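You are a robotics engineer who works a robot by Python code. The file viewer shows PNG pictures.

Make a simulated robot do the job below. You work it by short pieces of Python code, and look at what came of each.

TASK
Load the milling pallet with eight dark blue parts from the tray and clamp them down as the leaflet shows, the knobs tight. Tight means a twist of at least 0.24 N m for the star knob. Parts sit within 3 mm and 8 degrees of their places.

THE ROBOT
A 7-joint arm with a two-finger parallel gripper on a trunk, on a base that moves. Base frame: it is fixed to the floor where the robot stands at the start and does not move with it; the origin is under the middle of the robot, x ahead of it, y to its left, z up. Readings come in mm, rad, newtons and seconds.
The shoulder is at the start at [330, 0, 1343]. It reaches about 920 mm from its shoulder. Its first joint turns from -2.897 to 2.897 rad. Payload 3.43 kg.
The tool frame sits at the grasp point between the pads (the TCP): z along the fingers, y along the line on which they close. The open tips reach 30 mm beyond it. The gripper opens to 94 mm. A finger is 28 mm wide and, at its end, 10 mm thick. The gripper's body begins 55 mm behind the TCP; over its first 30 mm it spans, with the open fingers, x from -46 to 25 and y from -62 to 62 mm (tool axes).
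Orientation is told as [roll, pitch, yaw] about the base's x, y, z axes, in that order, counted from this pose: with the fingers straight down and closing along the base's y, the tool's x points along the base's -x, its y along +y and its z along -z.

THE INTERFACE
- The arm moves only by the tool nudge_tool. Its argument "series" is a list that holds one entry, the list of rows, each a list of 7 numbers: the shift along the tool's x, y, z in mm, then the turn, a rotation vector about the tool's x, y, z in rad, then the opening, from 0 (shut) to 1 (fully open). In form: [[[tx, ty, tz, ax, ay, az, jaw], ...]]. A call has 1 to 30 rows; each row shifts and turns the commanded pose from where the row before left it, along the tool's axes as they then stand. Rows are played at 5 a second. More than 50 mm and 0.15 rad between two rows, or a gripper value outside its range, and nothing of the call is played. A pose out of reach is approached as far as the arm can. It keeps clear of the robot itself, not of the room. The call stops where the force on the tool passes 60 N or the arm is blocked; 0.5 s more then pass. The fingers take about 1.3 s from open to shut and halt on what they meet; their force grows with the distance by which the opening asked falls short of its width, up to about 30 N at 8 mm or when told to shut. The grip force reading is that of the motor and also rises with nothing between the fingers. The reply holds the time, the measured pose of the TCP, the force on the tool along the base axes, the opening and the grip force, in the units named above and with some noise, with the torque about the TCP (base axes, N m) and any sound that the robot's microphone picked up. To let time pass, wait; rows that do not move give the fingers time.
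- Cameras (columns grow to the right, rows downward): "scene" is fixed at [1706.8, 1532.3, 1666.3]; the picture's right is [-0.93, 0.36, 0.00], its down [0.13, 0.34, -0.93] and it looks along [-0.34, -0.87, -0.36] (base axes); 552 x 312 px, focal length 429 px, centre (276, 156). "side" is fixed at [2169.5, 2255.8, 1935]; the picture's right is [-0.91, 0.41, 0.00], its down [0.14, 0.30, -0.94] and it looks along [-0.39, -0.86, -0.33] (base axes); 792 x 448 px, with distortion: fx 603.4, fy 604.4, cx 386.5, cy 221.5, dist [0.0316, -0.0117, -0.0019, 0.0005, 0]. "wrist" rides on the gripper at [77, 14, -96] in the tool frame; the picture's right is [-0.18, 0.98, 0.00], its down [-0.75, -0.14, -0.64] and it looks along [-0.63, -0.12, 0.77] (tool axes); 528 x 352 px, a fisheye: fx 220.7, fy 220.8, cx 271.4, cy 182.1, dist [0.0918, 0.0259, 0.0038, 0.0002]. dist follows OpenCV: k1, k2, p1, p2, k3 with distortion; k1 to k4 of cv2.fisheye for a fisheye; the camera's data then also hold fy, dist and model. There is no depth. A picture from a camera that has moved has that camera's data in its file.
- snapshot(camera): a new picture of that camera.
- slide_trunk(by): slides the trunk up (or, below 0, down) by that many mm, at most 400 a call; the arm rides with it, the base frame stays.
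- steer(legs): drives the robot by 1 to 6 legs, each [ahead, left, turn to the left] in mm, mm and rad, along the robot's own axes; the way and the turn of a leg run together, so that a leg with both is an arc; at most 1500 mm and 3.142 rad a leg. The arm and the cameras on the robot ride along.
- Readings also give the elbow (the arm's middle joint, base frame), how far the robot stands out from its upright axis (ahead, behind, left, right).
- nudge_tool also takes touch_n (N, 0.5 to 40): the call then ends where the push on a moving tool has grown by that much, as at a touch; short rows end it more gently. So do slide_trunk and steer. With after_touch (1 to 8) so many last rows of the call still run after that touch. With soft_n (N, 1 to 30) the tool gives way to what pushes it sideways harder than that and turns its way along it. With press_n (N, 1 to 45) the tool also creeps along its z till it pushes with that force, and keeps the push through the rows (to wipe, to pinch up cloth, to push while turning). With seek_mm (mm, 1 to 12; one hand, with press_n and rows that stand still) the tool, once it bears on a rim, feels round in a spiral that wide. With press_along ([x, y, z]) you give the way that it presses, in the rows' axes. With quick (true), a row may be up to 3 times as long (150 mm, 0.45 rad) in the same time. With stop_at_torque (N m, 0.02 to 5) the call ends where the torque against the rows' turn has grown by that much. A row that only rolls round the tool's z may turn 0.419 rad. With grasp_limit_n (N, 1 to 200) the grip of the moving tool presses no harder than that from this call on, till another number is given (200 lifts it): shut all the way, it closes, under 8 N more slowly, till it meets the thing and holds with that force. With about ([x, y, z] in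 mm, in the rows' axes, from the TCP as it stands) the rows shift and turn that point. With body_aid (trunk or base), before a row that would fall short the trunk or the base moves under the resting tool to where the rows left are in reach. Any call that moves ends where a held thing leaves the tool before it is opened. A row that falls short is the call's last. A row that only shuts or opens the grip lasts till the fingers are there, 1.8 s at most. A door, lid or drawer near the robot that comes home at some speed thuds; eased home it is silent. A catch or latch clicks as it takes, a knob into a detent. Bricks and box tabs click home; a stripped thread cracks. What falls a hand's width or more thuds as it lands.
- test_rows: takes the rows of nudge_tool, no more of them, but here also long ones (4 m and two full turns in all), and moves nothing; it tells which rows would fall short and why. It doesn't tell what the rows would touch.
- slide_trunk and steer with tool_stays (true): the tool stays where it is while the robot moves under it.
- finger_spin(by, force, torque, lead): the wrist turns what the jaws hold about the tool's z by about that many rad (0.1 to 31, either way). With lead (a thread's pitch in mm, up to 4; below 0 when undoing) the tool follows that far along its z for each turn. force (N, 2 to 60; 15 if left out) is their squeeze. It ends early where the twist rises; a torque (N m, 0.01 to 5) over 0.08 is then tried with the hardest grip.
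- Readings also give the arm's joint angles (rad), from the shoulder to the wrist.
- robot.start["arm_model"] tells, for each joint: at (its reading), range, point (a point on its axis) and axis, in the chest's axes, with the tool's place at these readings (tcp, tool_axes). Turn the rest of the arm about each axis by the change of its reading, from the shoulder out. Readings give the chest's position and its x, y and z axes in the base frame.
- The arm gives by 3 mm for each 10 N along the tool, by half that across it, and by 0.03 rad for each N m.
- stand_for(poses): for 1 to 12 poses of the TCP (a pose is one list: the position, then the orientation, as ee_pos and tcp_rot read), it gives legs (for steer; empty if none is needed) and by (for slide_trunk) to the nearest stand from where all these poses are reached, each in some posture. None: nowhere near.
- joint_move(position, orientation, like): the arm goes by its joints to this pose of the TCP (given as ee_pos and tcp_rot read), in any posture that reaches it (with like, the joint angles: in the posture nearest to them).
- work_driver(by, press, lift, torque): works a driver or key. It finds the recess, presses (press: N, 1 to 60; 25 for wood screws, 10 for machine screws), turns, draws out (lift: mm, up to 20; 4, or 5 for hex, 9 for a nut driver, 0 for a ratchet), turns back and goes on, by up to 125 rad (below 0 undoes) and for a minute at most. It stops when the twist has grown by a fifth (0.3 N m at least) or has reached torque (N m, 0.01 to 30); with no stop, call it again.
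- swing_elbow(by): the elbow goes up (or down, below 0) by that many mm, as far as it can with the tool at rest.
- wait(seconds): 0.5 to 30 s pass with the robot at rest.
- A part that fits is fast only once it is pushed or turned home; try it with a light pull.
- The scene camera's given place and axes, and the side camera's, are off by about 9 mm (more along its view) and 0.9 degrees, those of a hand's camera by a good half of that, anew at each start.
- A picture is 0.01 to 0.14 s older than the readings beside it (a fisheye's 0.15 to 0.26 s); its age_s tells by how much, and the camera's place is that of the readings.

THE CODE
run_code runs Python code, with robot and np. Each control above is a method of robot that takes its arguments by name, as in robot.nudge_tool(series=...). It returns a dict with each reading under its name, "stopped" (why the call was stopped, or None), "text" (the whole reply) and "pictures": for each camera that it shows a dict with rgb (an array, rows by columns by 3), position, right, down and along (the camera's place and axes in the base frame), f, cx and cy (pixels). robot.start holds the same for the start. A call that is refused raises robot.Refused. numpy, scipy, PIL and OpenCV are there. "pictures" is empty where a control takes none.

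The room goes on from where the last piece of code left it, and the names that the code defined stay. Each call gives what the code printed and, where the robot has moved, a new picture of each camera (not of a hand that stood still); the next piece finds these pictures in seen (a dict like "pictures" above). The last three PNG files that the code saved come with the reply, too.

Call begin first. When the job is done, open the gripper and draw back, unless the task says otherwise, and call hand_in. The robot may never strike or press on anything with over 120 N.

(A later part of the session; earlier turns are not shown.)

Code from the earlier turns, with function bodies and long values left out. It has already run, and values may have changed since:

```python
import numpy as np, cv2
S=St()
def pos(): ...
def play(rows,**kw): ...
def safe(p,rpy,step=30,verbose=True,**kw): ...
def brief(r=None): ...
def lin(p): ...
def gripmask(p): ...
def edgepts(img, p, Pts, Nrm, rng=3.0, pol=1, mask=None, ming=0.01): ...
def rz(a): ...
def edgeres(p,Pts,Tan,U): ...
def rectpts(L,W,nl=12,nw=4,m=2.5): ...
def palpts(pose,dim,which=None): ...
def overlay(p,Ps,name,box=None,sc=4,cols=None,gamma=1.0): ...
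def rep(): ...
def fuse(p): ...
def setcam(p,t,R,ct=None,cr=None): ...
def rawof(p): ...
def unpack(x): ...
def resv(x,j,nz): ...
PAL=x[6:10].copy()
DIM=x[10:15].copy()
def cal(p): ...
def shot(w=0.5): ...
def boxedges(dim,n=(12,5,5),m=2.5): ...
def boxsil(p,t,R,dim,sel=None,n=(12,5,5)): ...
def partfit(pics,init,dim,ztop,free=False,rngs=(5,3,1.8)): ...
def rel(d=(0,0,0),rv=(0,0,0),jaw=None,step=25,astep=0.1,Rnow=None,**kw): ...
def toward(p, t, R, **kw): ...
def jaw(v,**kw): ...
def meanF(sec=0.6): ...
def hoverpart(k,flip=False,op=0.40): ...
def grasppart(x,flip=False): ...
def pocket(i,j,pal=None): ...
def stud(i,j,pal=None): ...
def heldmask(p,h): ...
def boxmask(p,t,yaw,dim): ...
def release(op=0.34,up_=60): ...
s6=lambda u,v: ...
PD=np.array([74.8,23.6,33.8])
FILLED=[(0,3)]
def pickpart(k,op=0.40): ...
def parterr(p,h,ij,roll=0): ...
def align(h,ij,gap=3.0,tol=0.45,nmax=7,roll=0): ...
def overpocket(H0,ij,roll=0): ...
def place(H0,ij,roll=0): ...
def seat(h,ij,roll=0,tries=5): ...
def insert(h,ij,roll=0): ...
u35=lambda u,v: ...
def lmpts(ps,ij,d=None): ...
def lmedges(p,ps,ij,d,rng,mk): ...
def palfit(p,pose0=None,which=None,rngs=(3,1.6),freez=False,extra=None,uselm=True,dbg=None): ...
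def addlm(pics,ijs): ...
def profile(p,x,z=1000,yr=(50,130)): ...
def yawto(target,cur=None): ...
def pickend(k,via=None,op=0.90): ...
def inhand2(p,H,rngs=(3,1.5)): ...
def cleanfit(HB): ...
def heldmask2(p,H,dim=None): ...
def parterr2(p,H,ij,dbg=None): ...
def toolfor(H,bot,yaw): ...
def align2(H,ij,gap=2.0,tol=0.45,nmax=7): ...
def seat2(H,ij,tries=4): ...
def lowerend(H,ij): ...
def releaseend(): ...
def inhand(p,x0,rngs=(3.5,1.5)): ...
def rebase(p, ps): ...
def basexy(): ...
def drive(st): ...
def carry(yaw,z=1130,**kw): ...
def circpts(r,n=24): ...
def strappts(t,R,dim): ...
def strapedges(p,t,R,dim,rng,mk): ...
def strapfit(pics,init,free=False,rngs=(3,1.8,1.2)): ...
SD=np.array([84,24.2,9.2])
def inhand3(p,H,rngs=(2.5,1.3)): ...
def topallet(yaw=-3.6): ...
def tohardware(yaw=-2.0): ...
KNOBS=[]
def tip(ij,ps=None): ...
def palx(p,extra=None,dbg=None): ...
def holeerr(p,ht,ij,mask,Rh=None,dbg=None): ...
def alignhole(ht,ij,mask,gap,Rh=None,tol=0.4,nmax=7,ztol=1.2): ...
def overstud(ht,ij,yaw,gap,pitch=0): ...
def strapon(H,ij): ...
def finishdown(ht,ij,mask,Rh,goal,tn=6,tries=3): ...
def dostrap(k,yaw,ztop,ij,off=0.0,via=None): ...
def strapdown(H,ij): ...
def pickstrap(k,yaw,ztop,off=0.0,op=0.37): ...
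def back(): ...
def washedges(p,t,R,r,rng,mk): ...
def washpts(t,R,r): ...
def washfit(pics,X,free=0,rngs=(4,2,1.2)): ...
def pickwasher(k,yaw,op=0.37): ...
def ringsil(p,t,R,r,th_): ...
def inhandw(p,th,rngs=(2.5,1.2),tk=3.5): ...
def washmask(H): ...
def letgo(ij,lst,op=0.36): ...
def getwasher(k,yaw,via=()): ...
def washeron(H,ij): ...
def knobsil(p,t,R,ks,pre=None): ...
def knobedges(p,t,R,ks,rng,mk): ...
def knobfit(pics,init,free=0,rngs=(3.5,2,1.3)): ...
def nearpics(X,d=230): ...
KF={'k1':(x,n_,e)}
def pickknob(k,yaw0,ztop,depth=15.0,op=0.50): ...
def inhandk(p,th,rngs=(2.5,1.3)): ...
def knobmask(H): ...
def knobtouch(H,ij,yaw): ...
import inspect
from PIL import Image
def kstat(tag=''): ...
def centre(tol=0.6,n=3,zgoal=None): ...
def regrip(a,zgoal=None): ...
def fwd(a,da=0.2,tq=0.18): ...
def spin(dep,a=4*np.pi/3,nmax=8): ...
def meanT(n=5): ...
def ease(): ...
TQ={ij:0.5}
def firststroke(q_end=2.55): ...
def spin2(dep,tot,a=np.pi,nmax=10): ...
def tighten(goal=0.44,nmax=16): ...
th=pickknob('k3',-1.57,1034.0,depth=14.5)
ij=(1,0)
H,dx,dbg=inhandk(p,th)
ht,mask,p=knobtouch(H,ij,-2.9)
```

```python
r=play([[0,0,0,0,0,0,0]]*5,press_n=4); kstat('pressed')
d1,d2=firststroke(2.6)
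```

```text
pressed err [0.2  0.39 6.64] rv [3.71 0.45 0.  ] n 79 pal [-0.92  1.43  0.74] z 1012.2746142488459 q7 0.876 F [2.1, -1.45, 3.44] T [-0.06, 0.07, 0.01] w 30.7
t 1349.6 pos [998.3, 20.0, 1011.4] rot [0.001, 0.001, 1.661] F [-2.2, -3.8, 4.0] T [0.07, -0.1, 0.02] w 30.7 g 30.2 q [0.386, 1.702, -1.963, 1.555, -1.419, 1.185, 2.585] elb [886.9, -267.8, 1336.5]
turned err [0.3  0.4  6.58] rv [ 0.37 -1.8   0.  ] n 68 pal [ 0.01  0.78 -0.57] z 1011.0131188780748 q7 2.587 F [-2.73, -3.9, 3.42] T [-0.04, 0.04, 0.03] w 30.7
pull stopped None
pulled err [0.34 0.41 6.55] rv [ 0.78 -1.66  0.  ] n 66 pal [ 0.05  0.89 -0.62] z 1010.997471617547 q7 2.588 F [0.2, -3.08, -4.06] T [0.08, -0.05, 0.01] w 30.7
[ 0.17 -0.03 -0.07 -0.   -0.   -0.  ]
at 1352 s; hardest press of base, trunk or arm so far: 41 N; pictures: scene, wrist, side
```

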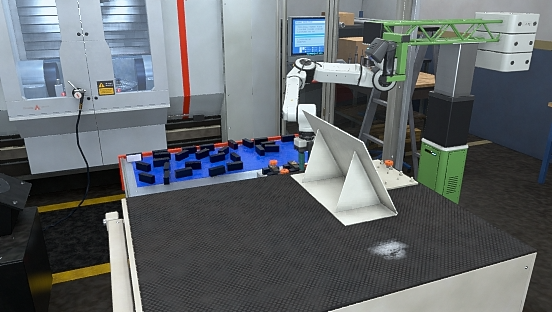

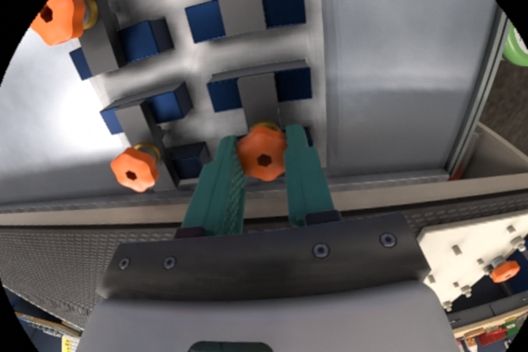

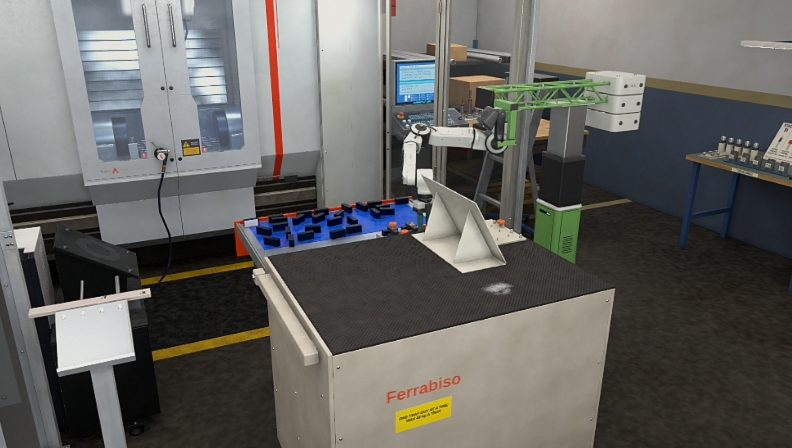

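```python
rel((0,0,-1.5))
dep,tot,seated=spin2(6.8,1.7-2.5,a=2*np.pi/3,nmax=13); print(dep,tot+2.5,seated)
```

```text
regrip err [0.53 0.35 6.51] q7 0.506 w 30.4 F [ 1.03 -2.63  1.17] T [-0.01, -0.02, -0.04]
 fwd 2.08 stopped None T [-0.01, 0.01, 0.03] F [1.2, -1.0, 3.9] w 30.4 z 1011.8 q [0.384, 1.709, -1.97, 1.557, -1.414, 1.176, 2.587]
 regrip err [-0.18  0.11  6.99] q7 0.501 w 30.2 F [2.08 0.77 1.33] T [-0.04, 0.01, 0.01]
 fwd 2.08 stopped None T [0.1, 0.0, 0.02] F [-0.5, -5.9, 5.0] w 30.3 z 1010.7 q [0.382, 1.714, -1.977, 1.557, -1.408, 1.169, 2.583]
    err [0.18 1.1  6.66] rv [-0.06 -1.8  -0.  ] n 67 pal [-0.33  1.14 -0.33] z 1011.1796027173814 q7 2.585 F [-0.73, -4.97, 4.59] T [0.24, -0.04, 0.04] w 30.3
 regrip err [ 0.42 -0.29  7.65] q7 0.497 w 30.4 F [-1.6  -1.51 -0.1 ] T [0.0, 0.02, 0.03]
 fwd 2.09 stopped None T [0.04, -0.11, 0.02] F [-3.4, -4.1, 3.6] w 30.4 z 1009.9 q [0.379, 1.717, -1.986, 1.557, -1.407, 1.161, 2.588]
 regrip err [-0.2  -0.64  8.05] q7 0.501 w 30.4 F [ 2.49 -1.09  0.73] T [-0.01, -0.02, -0.02]
 fwd 2.08 stopped None T [-0.09, -0.02, 0.04] F [-0.9, -5.3, 1.2] w 30.4 z 1011.0 q [0.377, 1.723, -1.993, 1.555, -1.395, 1.157, 2.58]
    err [0.2  1.46 7.32] rv [ 0.28 -3.48  0.  ] n 70 pal [-0.45  1.62 -0.29] z 1010.5603403622011 q7 2.581 F [-0.34, -6.75, 1.96] T [-0.08, 0.0, -0.01] w 30.4
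 regrip err [-0.92  0.33  9.29] q7 0.497 w 30.3 F [0.56 0.7  1.05] T [0.0, 0.02, 0.05]
 fwd 2.09 stopped None T [0.12, -0.06, 0.04] F [-4.8, -7.1, 2.1] w 30.4 z 1010.1 q [0.377, 1.724, -2.0, 1.555, -1.391, 1.148, 2.585]
 regrip err [ 0.11 -0.13  8.99] q7 0.501 w 30.3 F [ 2.39 -1.06  0.01] T [-0.02, -0.01, 0.0]
 fwd 2.08 stopped None T [0.09, -0.02, 0.05] F [-1.2, -5.7, 1.7] w 30.3 z 1009.6 q [0.375, 1.728, -2.004, 1.559, -1.391, 1.143, 2.58]
    err [0.15 1.2  8.77] rv [-1.48 -0.62 -0.  ] n 70 pal [-0.6   2.18  0.04] z 1009.4394352026998 q7 2.58 F [-0.22, -6.03, 1.61] T [0.14, -0.06, 0.01] w 30.3
 regrip err [0.73 0.49 9.16] q7 0.499 w 30.3 F [-0.99 -0.33  1.15] T [0.01, -0.04, 0.0]
 fwd 2.09 stopped None T [0.12, -0.1, 0.03] F [-1.1, -3.7, 1.8] w 30.3 z 1009.7 q [0.372, 1.733, -2.009, 1.559, -1.388, 1.14, 2.587]
 regrip err [0.51 0.3  9.32] q7 0.497 w 30.4 F [-0.44 -0.45  1.5 ] T [0.0, -0.01, 0.01]
 fwd 2.08 stopped None T [0.22, -0.15, 0.03] F [-0.9, -4.2, 1.9] w 30.4 z 1009.8 q [0.37, 1.737, -2.014, 1.555, -1.377, 1.136, 2.578]
    err [0.3  0.82 8.24] rv [-1.19 -3.94 -0.  ] n 69 pal [-0.24  2.12 -0.01] z 1009.914836740661 q7 2.583 F [-1.3, -4.61, 1.61] T [0.05, -0.03, 0.03] w 30.4
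 regrip err [ 0.19  0.25 10.34] q7 0.501 w 30.4 F [ 0.33 -2.28  0.22] T [-0.03, -0.05, 0.03]
 fwd 2.08 stopped None T [0.1, 0.0, 0.04] F [-1.4, -5.0, 1.1] w 30.4 z 1006.5 q [0.368, 1.735, -2.018, 1.555, -1.381, 1.131, 2.585]
 regrip err [ 0.38 -0.27 10.86] q7 0.496 w 30.3 F [ 0.09 -1.    0.92] T [-0.01, -0.02, 0.0]
 fwd 0.69 stopped None T [0.01, 0.01, 0.02] F [0.6, -3.4, 1.8] w 30.3 z 1007.7 q [0.386, 1.684, -1.953, 1.548, -1.436, 1.192, 1.187]
 fwd 0.69 stopped None T [0.02, 0.01, 0.01] F [0.8, -3.4, 2.9] w 30.3 z 1009.1 q [0.38, 1.709, -1.983, 1.553, -1.412, 1.162, 1.881]
 fwd 0.69 stopped None T [0.06, -0.02, 0.03] F [-2.7, -5.7, 2.1] w 30.3 z 1009.1 q [0.368, 1.738, -2.021, 1.557, -1.381, 1.129, 2.574]
    err [ 0.07  1.31 10.13] rv [-1.25  1.82  0.  ] n 68 pal [-0.36  2.38  0.6 ] z 1008.6388757423863 q7 2.574 F [-2.32, -6.71, 2.64] T [0.08, -0.06, 0.01] w 30.3
 regrip err [ 0.36 -0.03 11.38] q7 0.499 w 30.2 F [ 2.33 -0.45 -0.23] T [-0.01, 0.01, -0.01]
 fwd 0.68 stopped None T [0.0, 0.03, 0.06] F [2.7, -1.5, 1.1] w 30.2 z 1006.8 q [0.382, 1.684, -1.958, 1.545, -1.433, 1.194, 1.183]
 fwd 0.69 stopped None T [0.04, -0.05, 0.09] F [0.7, -4.7, 4.5] w 30.2 z 1005.3 q [0.375, 1.707, -1.988, 1.546, -1.407, 1.164, 1.873]
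 fwd 0.7 stopped None T [0.09, -0.02, 0.15] F [0.2, -6.8, 2.6] w 30.2 z 1006.2 q [0.367, 1.737, -2.025, 1.553, -1.374, 1.126, 2.569]
 regrip err [-0.52 -0.17 10.99] q7 0.489 w 30.4 F [ 0.56 -1.79  1.38] T [-0.03, -0.06, 0.01]
 fwd 0.45 stopped stopped in row 6: the torque grew by the amount asked; the commanded pose is now the measured one T [0.0, -0.02, -0.11] F [-0.7, -0.8, 0.9] w 30.4 z 1007.1 q [0.384, 1.679, -1.95, 1.541, -1.436, 1.201, 0.942]
t 1471.3 pos [999.8, 22.3, 1007.1] rot [0.0, -0.007, -2.984] F [-0.7, -0.8, 0.9] T [0.0, -0.02, -0.11] w 30.4 g 29.9 q [0.384, 1.679, -1.95, 1.541, -1.436, 1.201, 0.942] elb [883.1, -263.4, 1326.0]
   | stopped in row 6: the torque grew by the amount asked; the commanded pose is now the measured one
  end err [-0.7   0.23 11.4 ] rv [ 0.67 -6.79  0.  ] n 74 pal [-0.96  2.59  0.19] z 1006.9497738302866 q7 0.939 F [-0.5, -0.53, 1.27] T [0.01, 0.0, -0.08] w 30.4
11.522222222222222 25.43647782712287 True
at 1472 s; hardest press of base, trunk or arm so far: 41 N; pictures: scene, wrist, side
```

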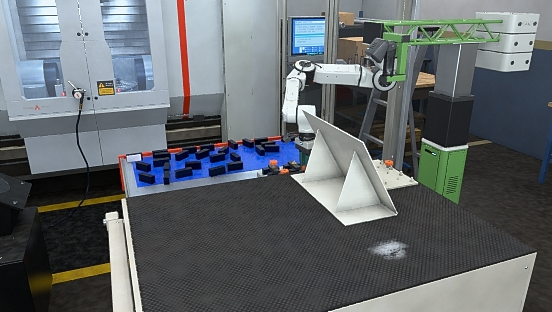

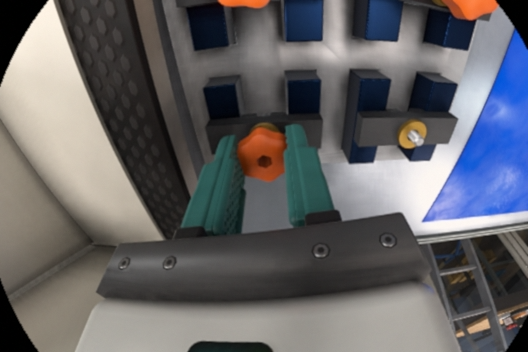

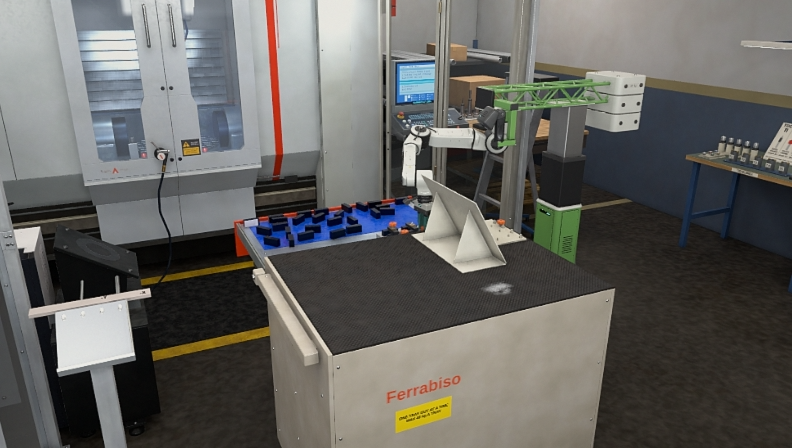

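```python
def ease():
    F=meanF(0.5)
    if np.linalg.norm(F[:2])>3: rel(np.r_[F[:2]*0.15,0])
def tighten(goal=0.47,nmax=16,qmax=2.5,tq=0.42):
    Ts=[]
    for k in range(nmax):
        if S.last['joint angles'][6]>qmax: print('regrip'); regrip(np.pi/3,dep)
        ease()
        r=play([[0,0,0,0,0,0.03,0]]*4,stop_at_torque=tq if (not Ts or Ts[-1]<0.3) else tq); Ts.append(r['ft_torque'][2])
        print(k,r['stopped'],'q7',r['joint angles'][6],'T',r['ft_torque'],'F',r['wrist_force'],'w',r['width'],[l for l in r['text'].split('\n') if 'sound' in l or 'heard' in l or 'crack' in l])
        if r['stopped'] or Ts[-1]>goal: break
    p,e=kstat(); print(inhandk(p,H[0])[1]); return Ts
Ts=tighten(nmax=20,tq=0.5)
```

```text
0 None q7 1.047 T [0.06, -0.03, 0.12] F [0.4, -1.2, 0.0] w 30.4 []
1 None q7 1.171 T [-0.01, 0.02, 0.23] F [2.5, -1.4, -0.3] w 30.4 []
2 None q7 1.292 T [0.02, 0.0, 0.2] F [1.9, -3.0, 0.1] w 30.4 []
3 None q7 1.407 T [-0.01, -0.01, 0.24] F [-1.2, -1.4, -0.5] w 30.4 []
4 None q7 1.527 T [0.0, 0.02, 0.27] F [-1.7, 0.6, 1.3] w 30.4 []
5 None q7 1.649 T [0.08, -0.03, 0.16] F [-1.5, -0.9, -0.1] w 30.4 []
6 None q7 1.765 T [0.31, -0.19, 0.28] F [-4.1, -4.5, 0.9] w 30.4 []
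7 None q7 1.881 T [0.01, -0.02, 0.29] F [-0.8, -0.5, -0.7] w 30.4 []
8 None q7 2.0 T [0.03, -0.01, 0.27] F [-1.8, -1.9, 1.4] w 30.4 []
9 None q7 2.121 T [0.2, -0.06, 0.32] F [-2.3, -1.6, -0.3] w 30.4 []
10 None q7 2.241 T [0.03, -0.02, 0.33] F [-1.1, -0.7, 0.1] w 30.4 []
11 None q7 2.363 T [0.03, -0.06, 0.32] F [-5.5, -1.1, -0.4] w 30.4 []
12 None q7 2.477 T [0.0, 0.0, 0.38] F [3.7, 2.3, 0.6] w 30.4 []
13 None q7 2.597 T [0.0, 0.02, 0.41] F [-1.0, -1.0, 0.7] w 30.4 []
regrip
 regrip err [ 0.14 -0.31 12.06] q7 1.573 w 30.5 F [ 0.36 -2.92 -0.24] T [-0.07, 0.02, 0.0]
14 None q7 1.672 T [0.0, 0.0, 0.43] F [-1.2, -1.4, -0.7] w 30.5 []
15 stopped in row 4: the torque grew by the amount asked; the commanded pose is now the measured one q7 1.752 T [-0.03, -0.05, 0.01] F [-1.2, -0.5, 0.3] w 30.5 []
 err [ 0.24  0.45 12.28] rv [ 3.3  -6.96  0.  ] n 73 pal [-1.05  2.32  0.03] z 1005.9212712244848 q7 1.752 F [-1.11, -0.6, 0.71] T [0.01, 0.0, -0.02] w 30.5
[-0.24 -0.09 -0.2   0.   -0.   -0.01]
at 1507 s; hardest press of base, trunk or arm so far: 41 N; pictures: scene, wrist, side
```

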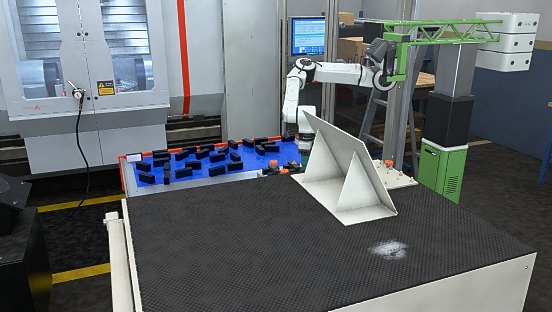

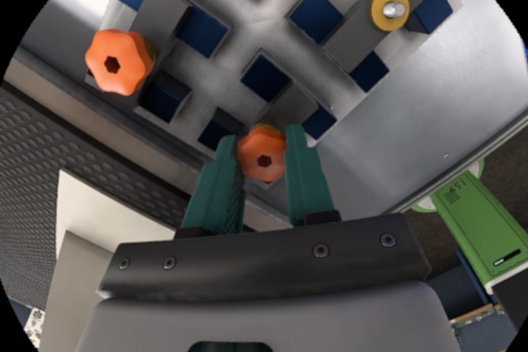

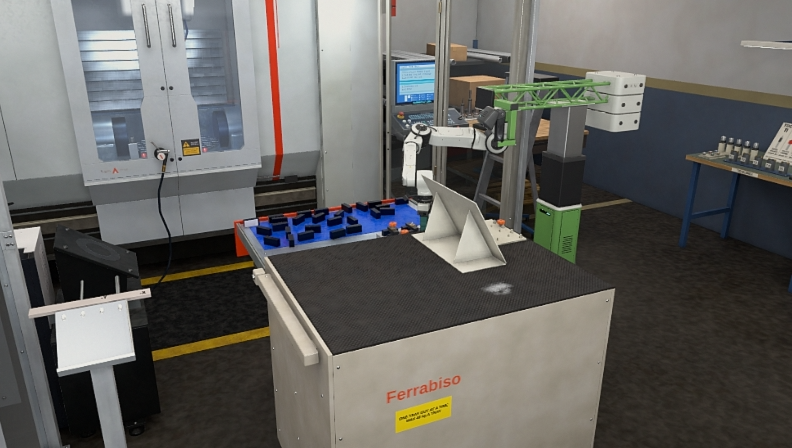

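```python
TQ[ij]=0.5
letgo(ij,KNOBS,op=0.55)
back()
th=pickknob('k2',-2.18,1034.0,depth=13.5)
p=shot(); H,dx,dbg=inhandk(p,th); print(H[0],dx); brief()
```

```text
base [88.9, 317.9, 0.011] tcp [746.3, 329.3, 1134.5] w 51.2
k2 fit [ 709.66  190.57   -2.17 1034.  ] was [ 710.31  191.32   -2.18 1034.  ] 0.24458152584085507
  d [0.52 0.17 1.2 ] [ 1.65 -4.4   2.32] 0.2604045344299079
closed 30.3 [-0.04  0.12 -0.3 ]
lifted w 30.3 dF [ 0.25 -0.27 -0.43] None
[-0.11  0.29 15.87] [-0.61  0.29  0.57 -0.    0.    0.01]
t 1530.2 pos [710.6, 190.4, 1072.6] rot [-0.005, 0.002, -2.174] F [0.3, 0.9, 0.1] T [0.01, 0.02, -0.01] w 30.3 g 30.3 q [1.422, 1.759, -1.932, 2.196, -1.62, 1.168, -0.211] elb [507.6, -39.0, 1405.5]
   | mean force: [-0.14, 0.16, -0.49]
at 1530 s; hardest press of base, trunk or arm so far: 41 N; pictures: scene, wrist, side
```

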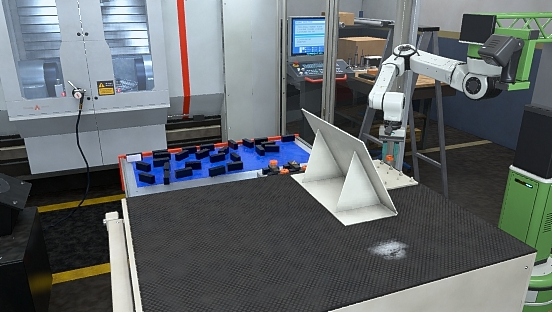

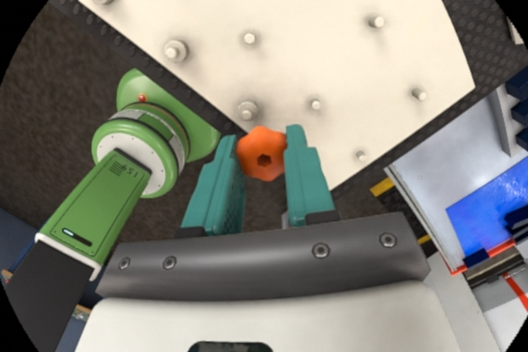

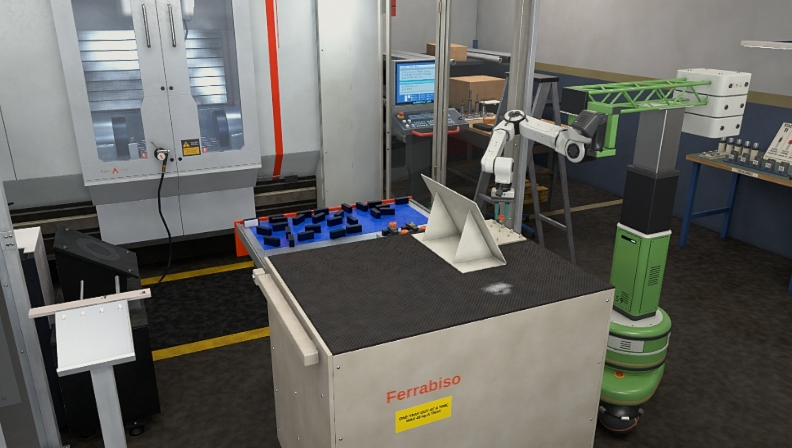

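```python
rel((0,0,1135-pos()[2])); topallet(-1.9)
ij=(1,1)
p=shot(); H,dx,dbg=inhandk(p,th); print(H[0],dx)
ht,mask,p=knobtouch(H,ij,-1.9)
```

```text
base [203.1, -127.7, -0.012] tcp [862.3, -140.1, 1130.5] w 30.3
[-0.66  0.04 16.7 ] [-1.15  0.04  1.4  -0.    0.01  0.  ]
  err [ -2.99   3.3  -12.35] rv [-0.67  3.73  0.  ] n 67 pal [-0.23  1.35 -0.62] F [-0.01, -0.42, -0.17]
  err [ 0.91 -1.03 -1.67] rv [-1.32  0.85  0.  ] n 67 pal [-0.36  1.65  0.69] F [-0.39, 0.38, -0.36]
  err [-0.07  0.42 -1.63] rv [-1.29  1.82  0.  ] n 67 pal [-0.24  1.53  0.22] F [0.05, 0.0, -0.03]
  err [-0.05  0.33 -1.7 ] rv [-1.29  1.82  0.  ] n 68 pal [-0.21  1.42  0.15] F [-0.1, -0.06, -0.53]
  down [0.17 0.8  6.98] [-0.52  2.2   0.  ] [-1.01, -0.19, -1.66]
t 1547.5 pos [1003.2, -90.0, 1010.4] rot [0.001, 0.001, -1.899] F [-0.1, -0.7, -1.3] T [0.01, 0.04, -0.05] w 30.3 g 30.0 q [0.723, 1.667, -1.899, 1.663, -1.503, 1.234, -0.339] elb [832.3, -349.9, 1323.6]
   | mean force: [-1.01, -0.19, -1.66]
at 1547 s; hardest press of base, trunk or arm so far: 41 N; pictures: scene, wrist, side
```

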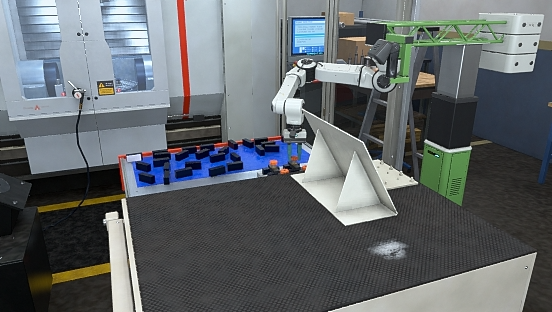

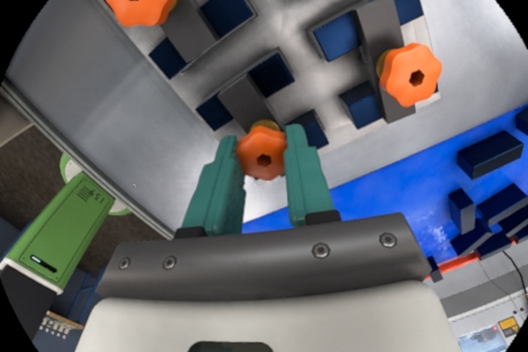

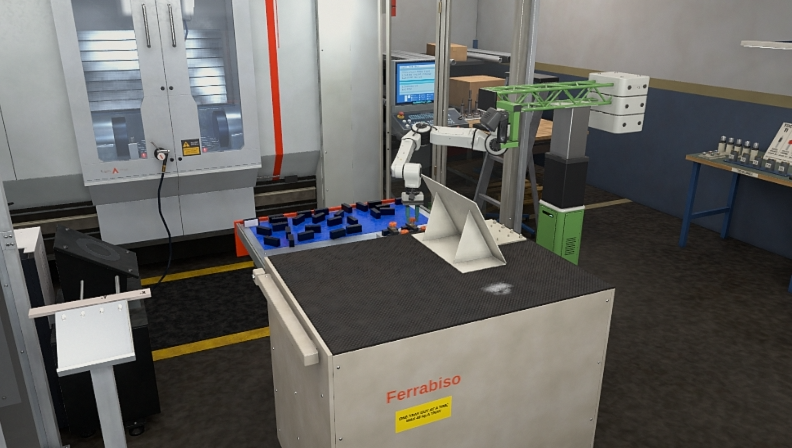

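```python
d1,d2=firststroke(2.55)
Fz=S.last['mean force'][2]
if abs(d1-d2)<0.5 and Fz<-2.5:
    rel((0,0,-1.5))
    dep,tot,seated=spin2(d2,2.9-1.5,a=np.pi,nmax=9); print(dep,tot+1.5,seated)
```

```text
t 1551.6 pos [1003.3, -89.8, 1009.9] rot [0.002, 0.002, 1.489] F [-1.2, -1.7, 6.5] T [-0.05, 0.03, 0.0] w 30.3 g 30.0 q [0.688, 1.745, -1.993, 1.662, -1.421, 1.141, 2.543] elb [835.8, -343.1, 1347.5]
turned err [ 0.01 -0.04  6.99] rv [ 2.36 -2.9   0.  ] n 59 pal [-0.92  2.34 -0.95] z 1010.065686450265 q7 2.543 F [-1.59, -1.86, 5.29] T [-0.04, 0.01, 0.02] w 30.3
pull stopped stopped in row 4: the force on the tool changed by as much as was asked; the commanded pose now lies on the row's line, as far along as the tool got
pulled err [ 0.01 -0.07  7.03] rv [ 1.91 -2.98  0.  ] n 60 pal [-0.93  2.3  -0.9 ] z 1010.0816478223721 q7 2.543 F [-1.54, 1.43, -2.07] T [0.03, 0.0, 0.0] w 30.3
[ 0.15  0.08 -0.13 -0.   -0.   -0.02]
at 1554 s; hardest press of base, trunk or arm so far: 41 N; pictures: scene, wrist, side
```

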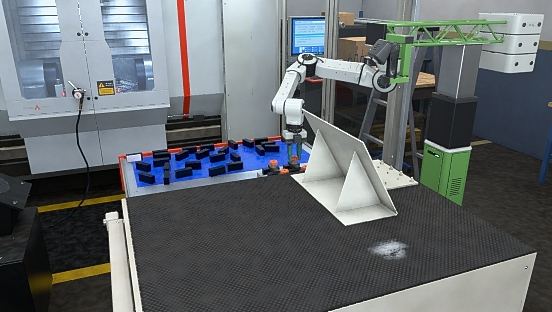

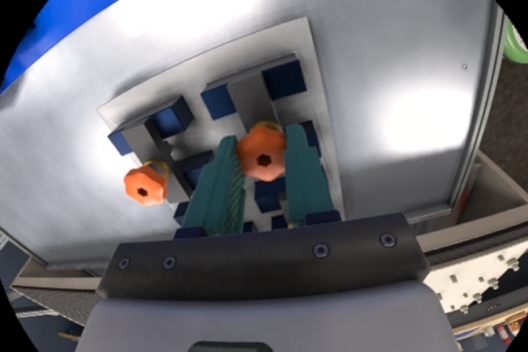

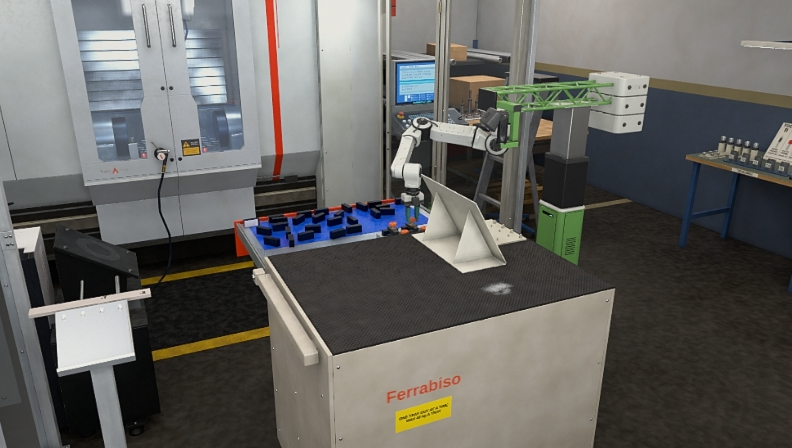

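```python
rel((0,0,-0.7))
dep,tot,seated=spin2(7.2,2.9-1.5,a=np.pi,nmax=9); print(dep,tot+1.5,seated)
```

```text
regrip err [ 0.24 -0.69  7.09] q7 -0.585 w 30.5 F [-0.93  1.16  0.93] T [0.04, -0.01, 0.01]
 fwd 3.13 stopped None T [0.12, -0.05, 0.04] F [-1.2, -4.3, 2.1] w 30.5 z 1010.8 q [0.688, 1.761, -2.012, 1.667, -1.407, 1.119, 2.541]
 regrip err [-0.58  0.28  8.45] q7 -0.586 w 30.7 F [-0.74 -0.23  1.21] T [0.02, 0.03, -0.01]
 fwd 3.12 stopped None T [0.08, -0.12, 0.06] F [-2.1, -3.5, 1.1] w 30.7 z 1009.8 q [0.681, 1.77, -2.026, 1.663, -1.393, 1.105, 2.534]
    err [0.08 0.58 7.57] rv [-2.68  0.17  0.  ] n 60 pal [-0.71  2.88 -0.11] z 1010.336696064524 q7 2.541 F [-2.17, -3.48, 2.19] T [-0.07, 0.01, 0.0] w 30.7
 regrip err [-0.18 -0.46  7.86] q7 -0.586 w 30.6 F [ 0.52 -0.14  0.14] T [-0.01, -0.05, -0.05]
 fwd 3.13 stopped None T [0.04, -0.08, 0.03] F [-2.7, -3.9, 1.1] w 30.6 z 1009.1 q [0.679, 1.775, -2.032, 1.669, -1.398, 1.1, 2.545]
 regrip err [-0.08 -0.6   9.76] q7 -0.588 w 30.2 F [-2.43 -0.48  0.22] T [-0.03, 0.02, 0.03]
 fwd 3.14 stopped None T [0.0, -0.12, 0.04] F [-2.3, -6.3, 4.2] w 30.2 z 1007.2 q [0.674, 1.778, -2.04, 1.667, -1.393, 1.091, 2.548]
    err [-0.01  1.3   9.95] rv [3.66 7.05 0.  ] n 57 pal [ 0.12  2.44 -0.74] z 1007.3205713277121 q7 2.55 F [-1.82, -6.05, 4.35] T [-0.02, -0.17, 0.02] w 30.2
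 regrip err [-0.08  0.38  9.99] q7 -0.583 w 30.3 F [-2.83 -0.22  1.04] T [-0.03, 0.04, 0.0]
 fwd 3.12 stopped None T [0.05, -0.09, 0.04] F [-2.8, -3.3, 1.3] w 30.3 z 1008.1 q [0.67, 1.785, -2.051, 1.663, -1.375, 1.08, 2.538]
 regrip err [ 0.22 -0.47 10.8 ] q7 -0.579 w 30.6 F [-1.42 -0.11 -0.37] T [0.02, 0.01, -0.03]
 fwd 1.03 stopped None T [0.01, 0.02, 0.01] F [3.0, -1.5, 0.9] w 30.6 z 1006.3 q [0.696, 1.707, -1.958, 1.655, -1.457, 1.18, 0.45]
 fwd 1.04 stopped None T [0.27, -0.07, 0.05] F [2.8, -5.3, 4.3] w 30.6 z 1007.4 q [0.689, 1.742, -2.0, 1.658, -1.422, 1.131, 1.489]
 fwd 1.05 stopped None T [0.03, -0.16, 0.0] F [-3.1, -4.7, 5.1] w 30.6 z 1006.1 q [0.667, 1.791, -2.058, 1.667, -1.379, 1.073, 2.536]
    err [-0.06  1.36 10.78] rv [2.72 5.08 0.  ] n 58 pal [-0.39  2.8  -0.45] z 1006.7837652228468 q7 2.539 F [-2.88, -4.54, 4.16] T [-0.03, -0.27, 0.03] w 30.6
 regrip err [ 0.43  0.51 10.88] q7 -0.586 w 30.7 F [ 1.93 -0.17  1.49] T [-0.01, -0.01, -0.03]
 fwd 1.04 stopped None T [0.01, 0.05, 0.06] F [3.7, -0.6, 4.1] w 30.7 z 1008.5 q [0.7, 1.71, -1.96, 1.658, -1.456, 1.175, 0.454]
 fwd 1.03 stopped None T [0.05, -0.01, 0.08] F [2.4, -0.5, 2.7] w 30.7 z 1008.0 q [0.686, 1.745, -2.002, 1.662, -1.419, 1.131, 1.487]
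 fwd 1.04 stopped None T [0.04, 0.01, 0.11] F [0.9, -3.2, 1.3] w 30.7 z 1007.8 q [0.665, 1.792, -2.059, 1.665, -1.37, 1.073, 2.524]
 regrip err [-0.18 -0.55 11.49] q7 -0.586 w 30.4 F [ 0.61 -0.58 -0.02] T [0.02, 0.05, -0.01]
 fwd 0.34 stopped stopped in row 5: the torque grew by the amount asked; the commanded pose is now the measured one T [-0.02, -0.03, -0.06] F [-1.4, 0.0, 0.4] w 30.4 z 1007.0 q [0.698, 1.691, -1.944, 1.655, -1.475, 1.196, -0.246]
t 1646.7 pos [1005.0, -87.3, 1007.0] rot [-0.001, -0.005, -1.99] F [-1.4, 0.0, 0.4] T [-0.02, -0.03, -0.06] w 30.4 g 30.3 q [0.698, 1.691, -1.944, 1.655, -1.475, 1.196, -0.246] elb [835.2, -345.1, 1332.2]
   | stopped in row 5: the torque grew by the amount asked; the commanded pose is now the measured one
  end err [-0.44 -0.5  11.59] rv [ 4.34 -2.68  0.  ] n 66 pal [0.27 2.45 0.17] z 1006.5837758024215 q7 -0.25 F [-1.32, -0.22, 0.95] T [0.0, -0.03, -0.04] w 30.4
11.783333333333337 25.938346126325143 True
at 1647 s; hardest press of base, trunk or arm so far: 41 N; pictures: scene, wrist, side
```

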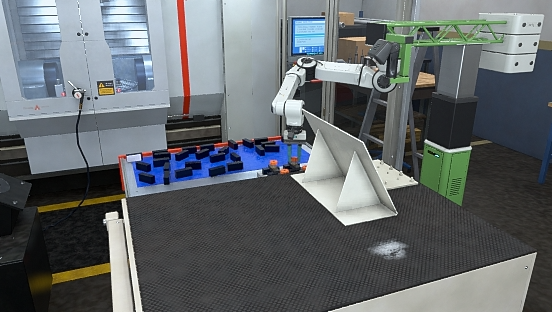

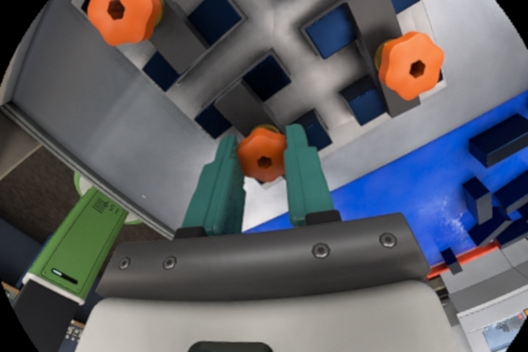

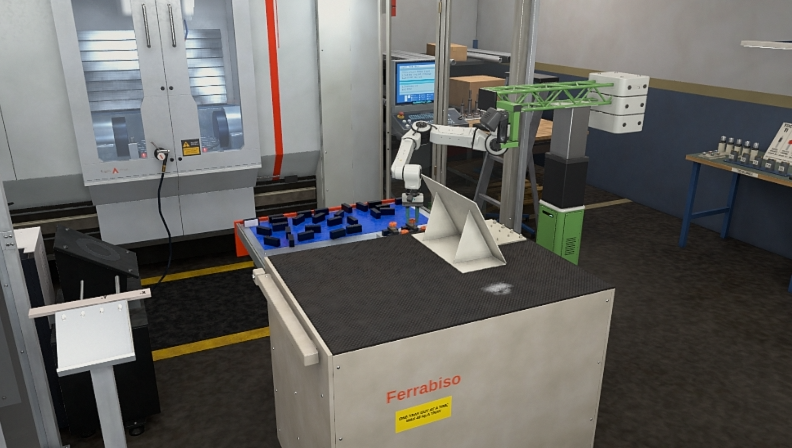

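```python
Ts=tighten(nmax=22,tq=0.5)
```

```text
0 None q7 -0.141 T [-0.03, 0.01, 0.19] F [2.7, -1.4, 0.7] w 30.4 []
1 None q7 -0.021 T [-0.04, 0.04, 0.2] F [1.9, -1.5, 0.7] w 30.4 []
2 None q7 0.099 T [-0.01, -0.03, 0.2] F [2.6, -0.7, 0.6] w 30.4 []
3 None q7 0.218 T [0.03, -0.01, 0.23] F [-1.9, -3.0, 1.5] w 30.4 []
4 None q7 0.333 T [0.0, -0.01, 0.24] F [0.8, -1.8, 0.3] w 30.4 []
5 None q7 0.452 T [0.05, -0.01, 0.25] F [-1.3, 0.6, 1.4] w 30.4 []
6 None q7 0.571 T [0.0, 0.09, 0.28] F [2.9, -1.3, 1.4] w 30.4 []
7 None q7 0.689 T [0.11, 0.05, 0.3] F [4.2, -3.8, 1.7] w 30.4 []
8 None q7 0.803 T [0.17, -0.08, 0.3] F [1.2, 1.7, 0.1] w 30.4 []
9 None q7 0.92 T [0.2, -0.04, 0.34] F [3.2, 1.4, 1.0] w 30.4 []
10 None q7 1.04 T [0.08, 0.0, 0.32] F [3.0, -0.9, 0.0] w 30.4 []
11 None q7 1.154 T [0.03, -0.08, 0.31] F [-0.3, -1.4, -0.2] w 30.4 []
12 None q7 1.274 T [0.0, -0.01, 0.36] F [-2.2, -3.1, -0.6] w 30.4 []
13 None q7 1.395 T [0.09, -0.01, 0.44] F [-2.4, -3.0, -0.1] w 30.4 []
14 None q7 1.513 T [0.03, -0.01, 0.47] F [-1.5, -1.6, -0.4] w 30.3 []
15 stopped in row 4: the torque grew by the amount asked; the commanded pose is now the measured one q7 1.621 T [-0.04, 0.01, 0.03] F [-2.1, -0.6, 0.8] w 30.4 []
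 err [-1.19  1.3  11.38] rv [-0.54 -3.32 -0.  ] n 78 pal [-0.78  3.03 -0.75] z 1005.8794217890941 q7 1.621 F [-0.97, -0.82, 0.94] T [0.04, 0.03, -0.02] w 30.4
[-1.4   0.03 -0.03  0.   -0.   -0.  ]
at 1677 s; hardest press of base, trunk or arm so far: 41 N; pictures: scene, wrist, side
```

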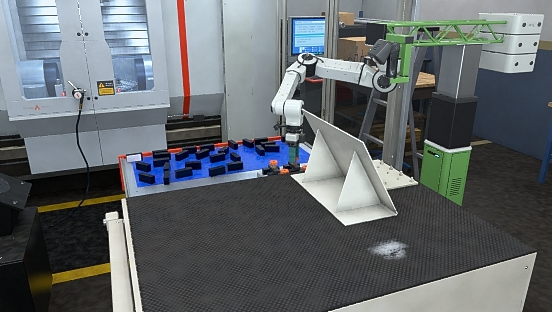

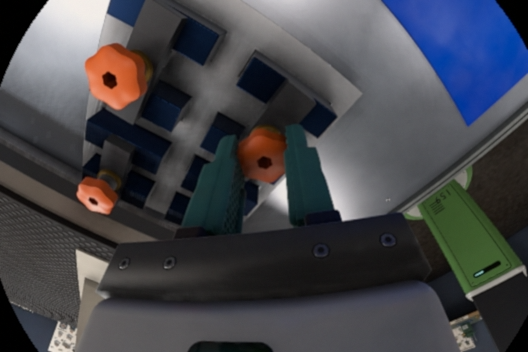

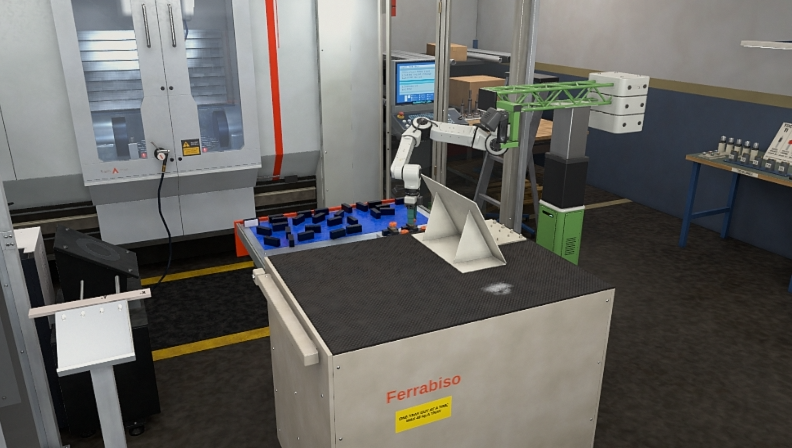

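```python
TQ[ij]=0.5
letgo(ij,KNOBS,op=0.55)
jaw(1.0)
FP=[]
for P_,yw in (([1010,-75,1100],-3.7),([1040,-110,1090],-2.6),([1055,-90,1095],-1.6)):
    safe(P_,[0,0,yw],verbose=False,astep=0.13); p=shot(); FP.append(p)
for i,p in enumerate(FP):
    im=(255*(p['rgb']/255.)**0.75).astype(np.uint8)
    Image.fromarray(im).resize((1320,880),Image.LANCZOS).save(f'f{i}.png')
brief()
```

```text
t 1687.9 pos [1055.4, -87.7, 1093.6] rot [-0.002, -0.003, -1.602] F [0.5, -0.5, -0.3] T [0.0, -0.03, -0.03] w 93.9 g 0.1 q [0.67, 1.73, -1.766, 1.482, -1.395, 1.393, -0.768] elb [840.2, -333.6, 1348.6]
   | mean force: [-0.05, 0.07, 0.5]
at 1688 s; hardest press of base, trunk or arm so far: 41 N; pictures: scene, wrist, side, f0.png, f1.png, f2.png
```

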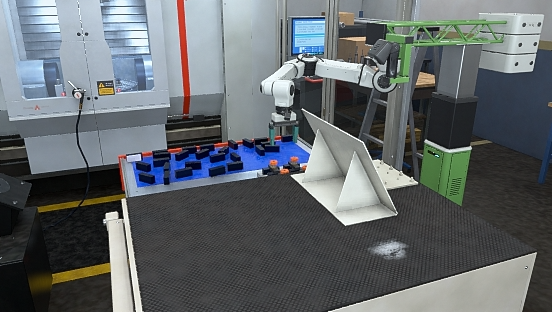

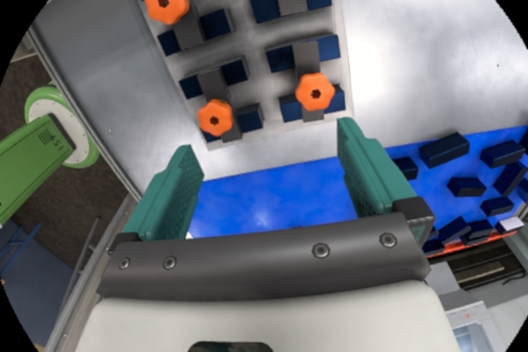

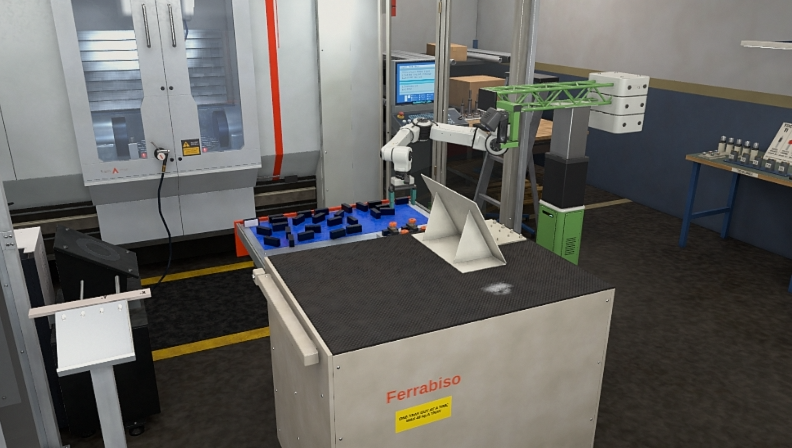

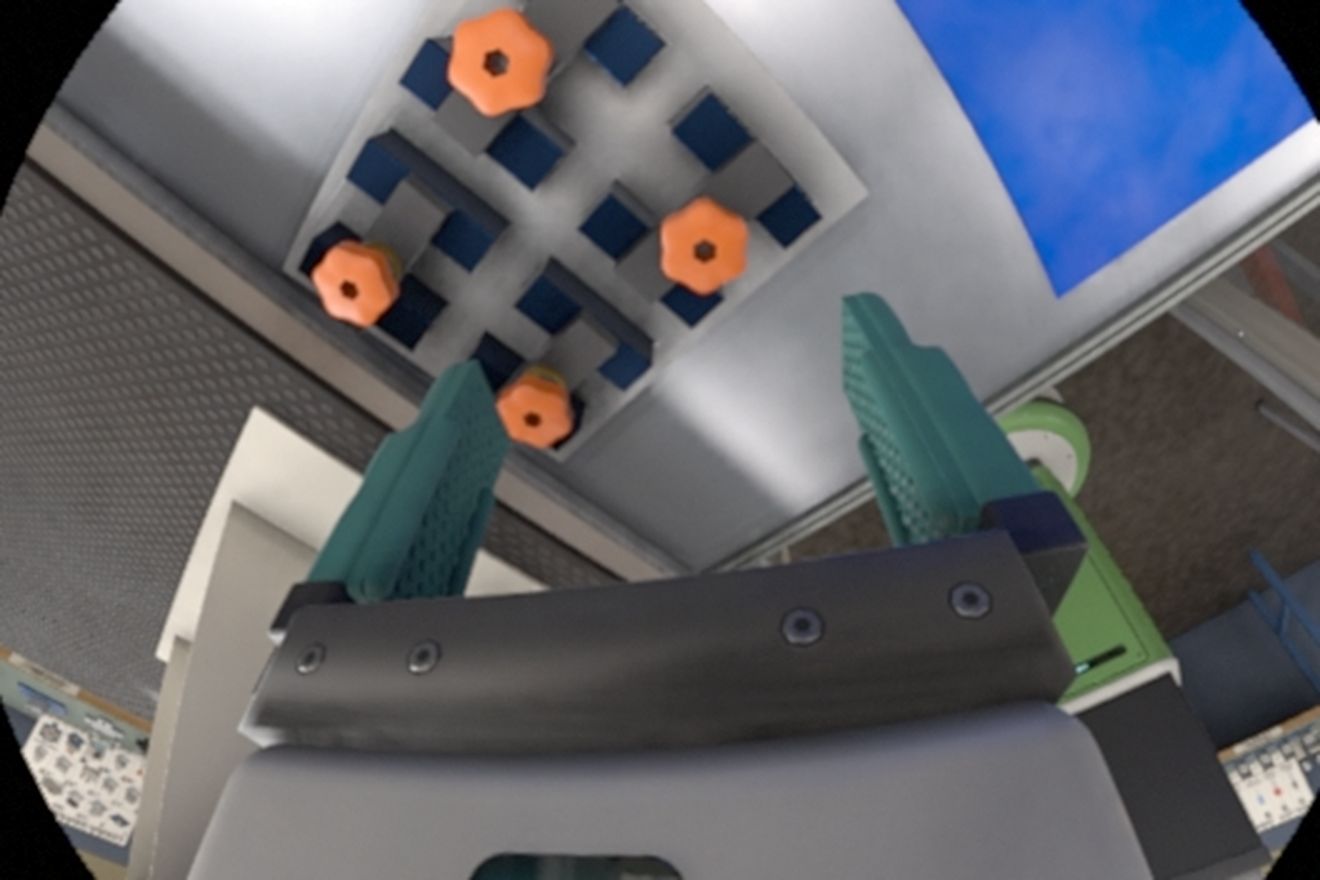

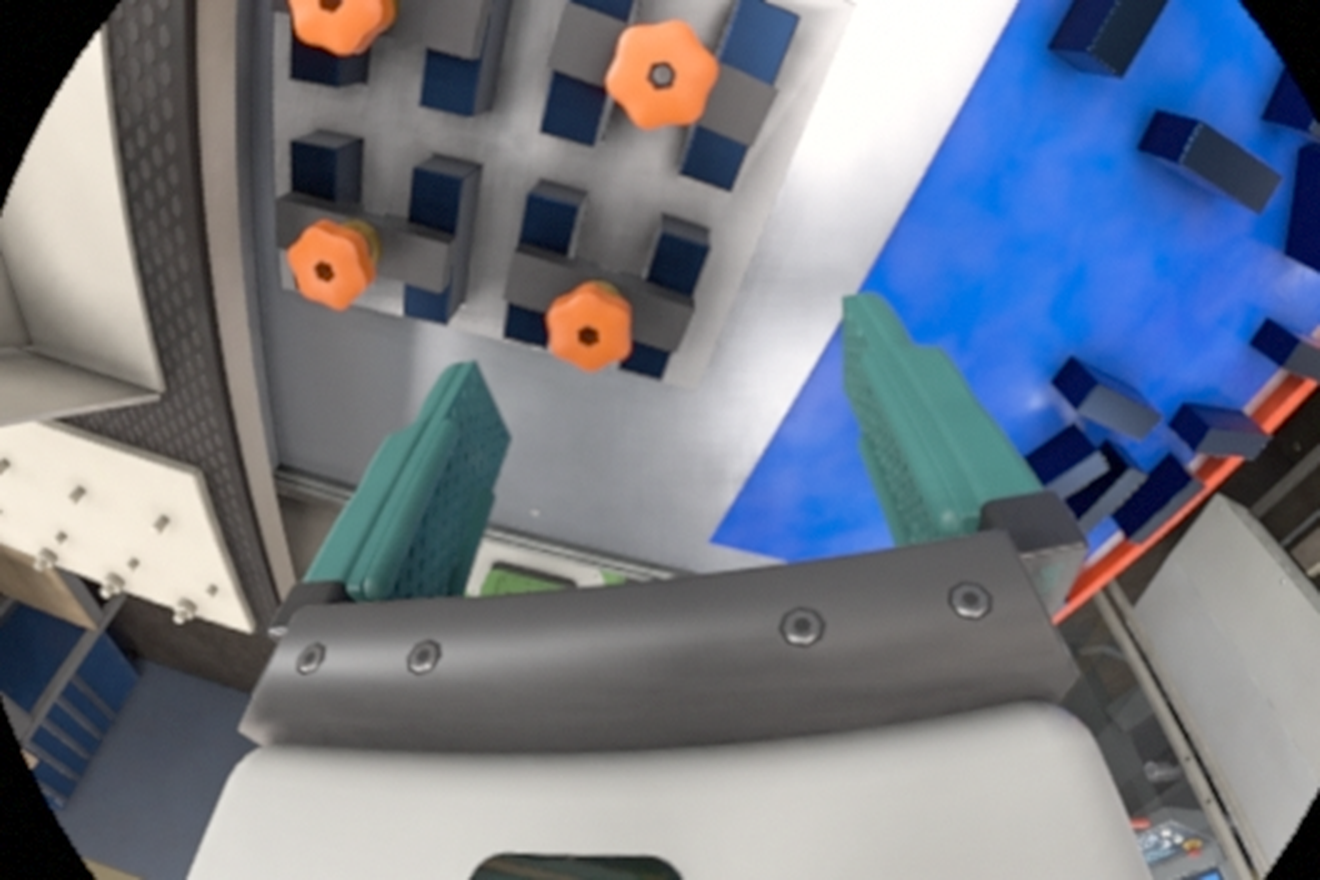

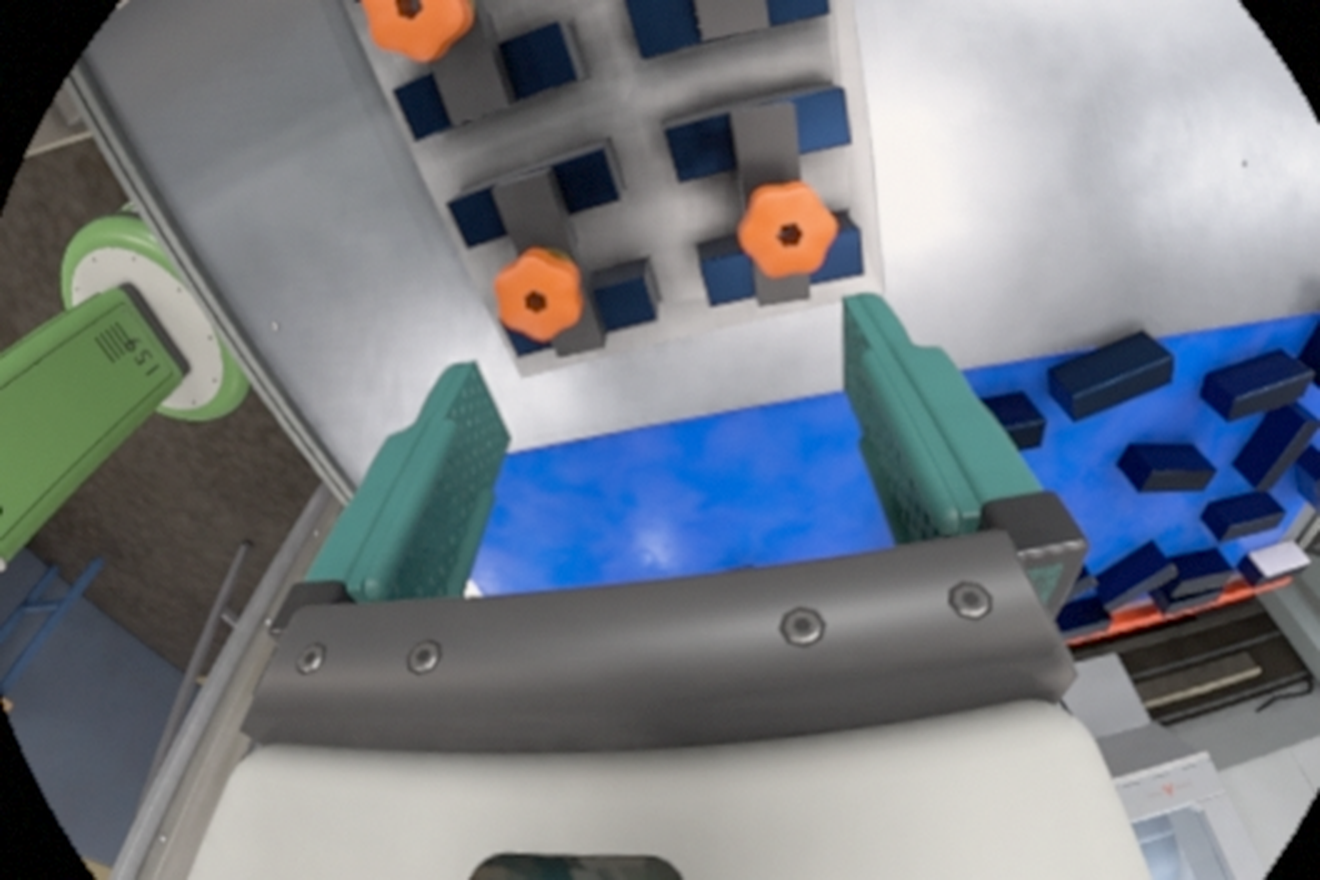

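```python
print(DIM, SD); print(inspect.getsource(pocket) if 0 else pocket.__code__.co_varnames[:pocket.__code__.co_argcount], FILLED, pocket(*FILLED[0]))
RB=[]
for p in FP:
    ps,n2,e=palx(p); print('pal',ps[:3]-PAL[:3],ps[3]-PAL[3],n2,e); RB.append(rebase(p,ps))
for ij_ in KNOBS:
    s_=stud(*ij_); best=None
    for ph in np.arange(0,np.pi/3,0.13):
        try: y,n,e=knobfit(RB[:2] if ij_[1]==0 else RB,[s_[0],s_[1],ph,990.0],free=1)
        except Exception as ex: continue
        if best is None or e<best[2]: best=(y,n,e)
    print(ij_,'knob',best[0][:2]-s_[:2],'phase',round(best[0][2],3),'top',round(best[0][3],2),best[1:])
    KF[ij_]=best
def rect(c,L,W,z):
    R=rz(PAL[3]); t=np.linspace(-.5,.5,14)
    Q=np.vstack([np.c_[t*L,0*t+W/2],np.c_[t*L,0*t-W/2],np.c_[0*t+L/2,t*W],np.c_[0*t-L/2,t*W]])
    return np.c_[(R[:2,:2]@Q.T).T+c[:2],np.full(len(Q),z)]
print(PD if 'PD' in globals() else None)
```

```text
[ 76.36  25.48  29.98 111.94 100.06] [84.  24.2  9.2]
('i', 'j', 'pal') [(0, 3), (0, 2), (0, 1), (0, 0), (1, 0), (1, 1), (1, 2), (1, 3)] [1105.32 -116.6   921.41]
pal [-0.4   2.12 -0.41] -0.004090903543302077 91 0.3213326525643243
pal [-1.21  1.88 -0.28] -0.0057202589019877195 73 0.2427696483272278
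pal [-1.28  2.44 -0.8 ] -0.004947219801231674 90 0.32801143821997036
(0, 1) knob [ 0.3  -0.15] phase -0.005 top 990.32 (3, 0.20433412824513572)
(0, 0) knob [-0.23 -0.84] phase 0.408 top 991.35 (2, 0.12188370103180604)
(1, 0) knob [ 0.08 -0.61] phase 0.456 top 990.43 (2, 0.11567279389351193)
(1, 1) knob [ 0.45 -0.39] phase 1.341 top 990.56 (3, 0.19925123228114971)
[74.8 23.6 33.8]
at 1688 s; hardest press of base, trunk or arm so far: 41 N; pictures: none, as the robot has not moved
```

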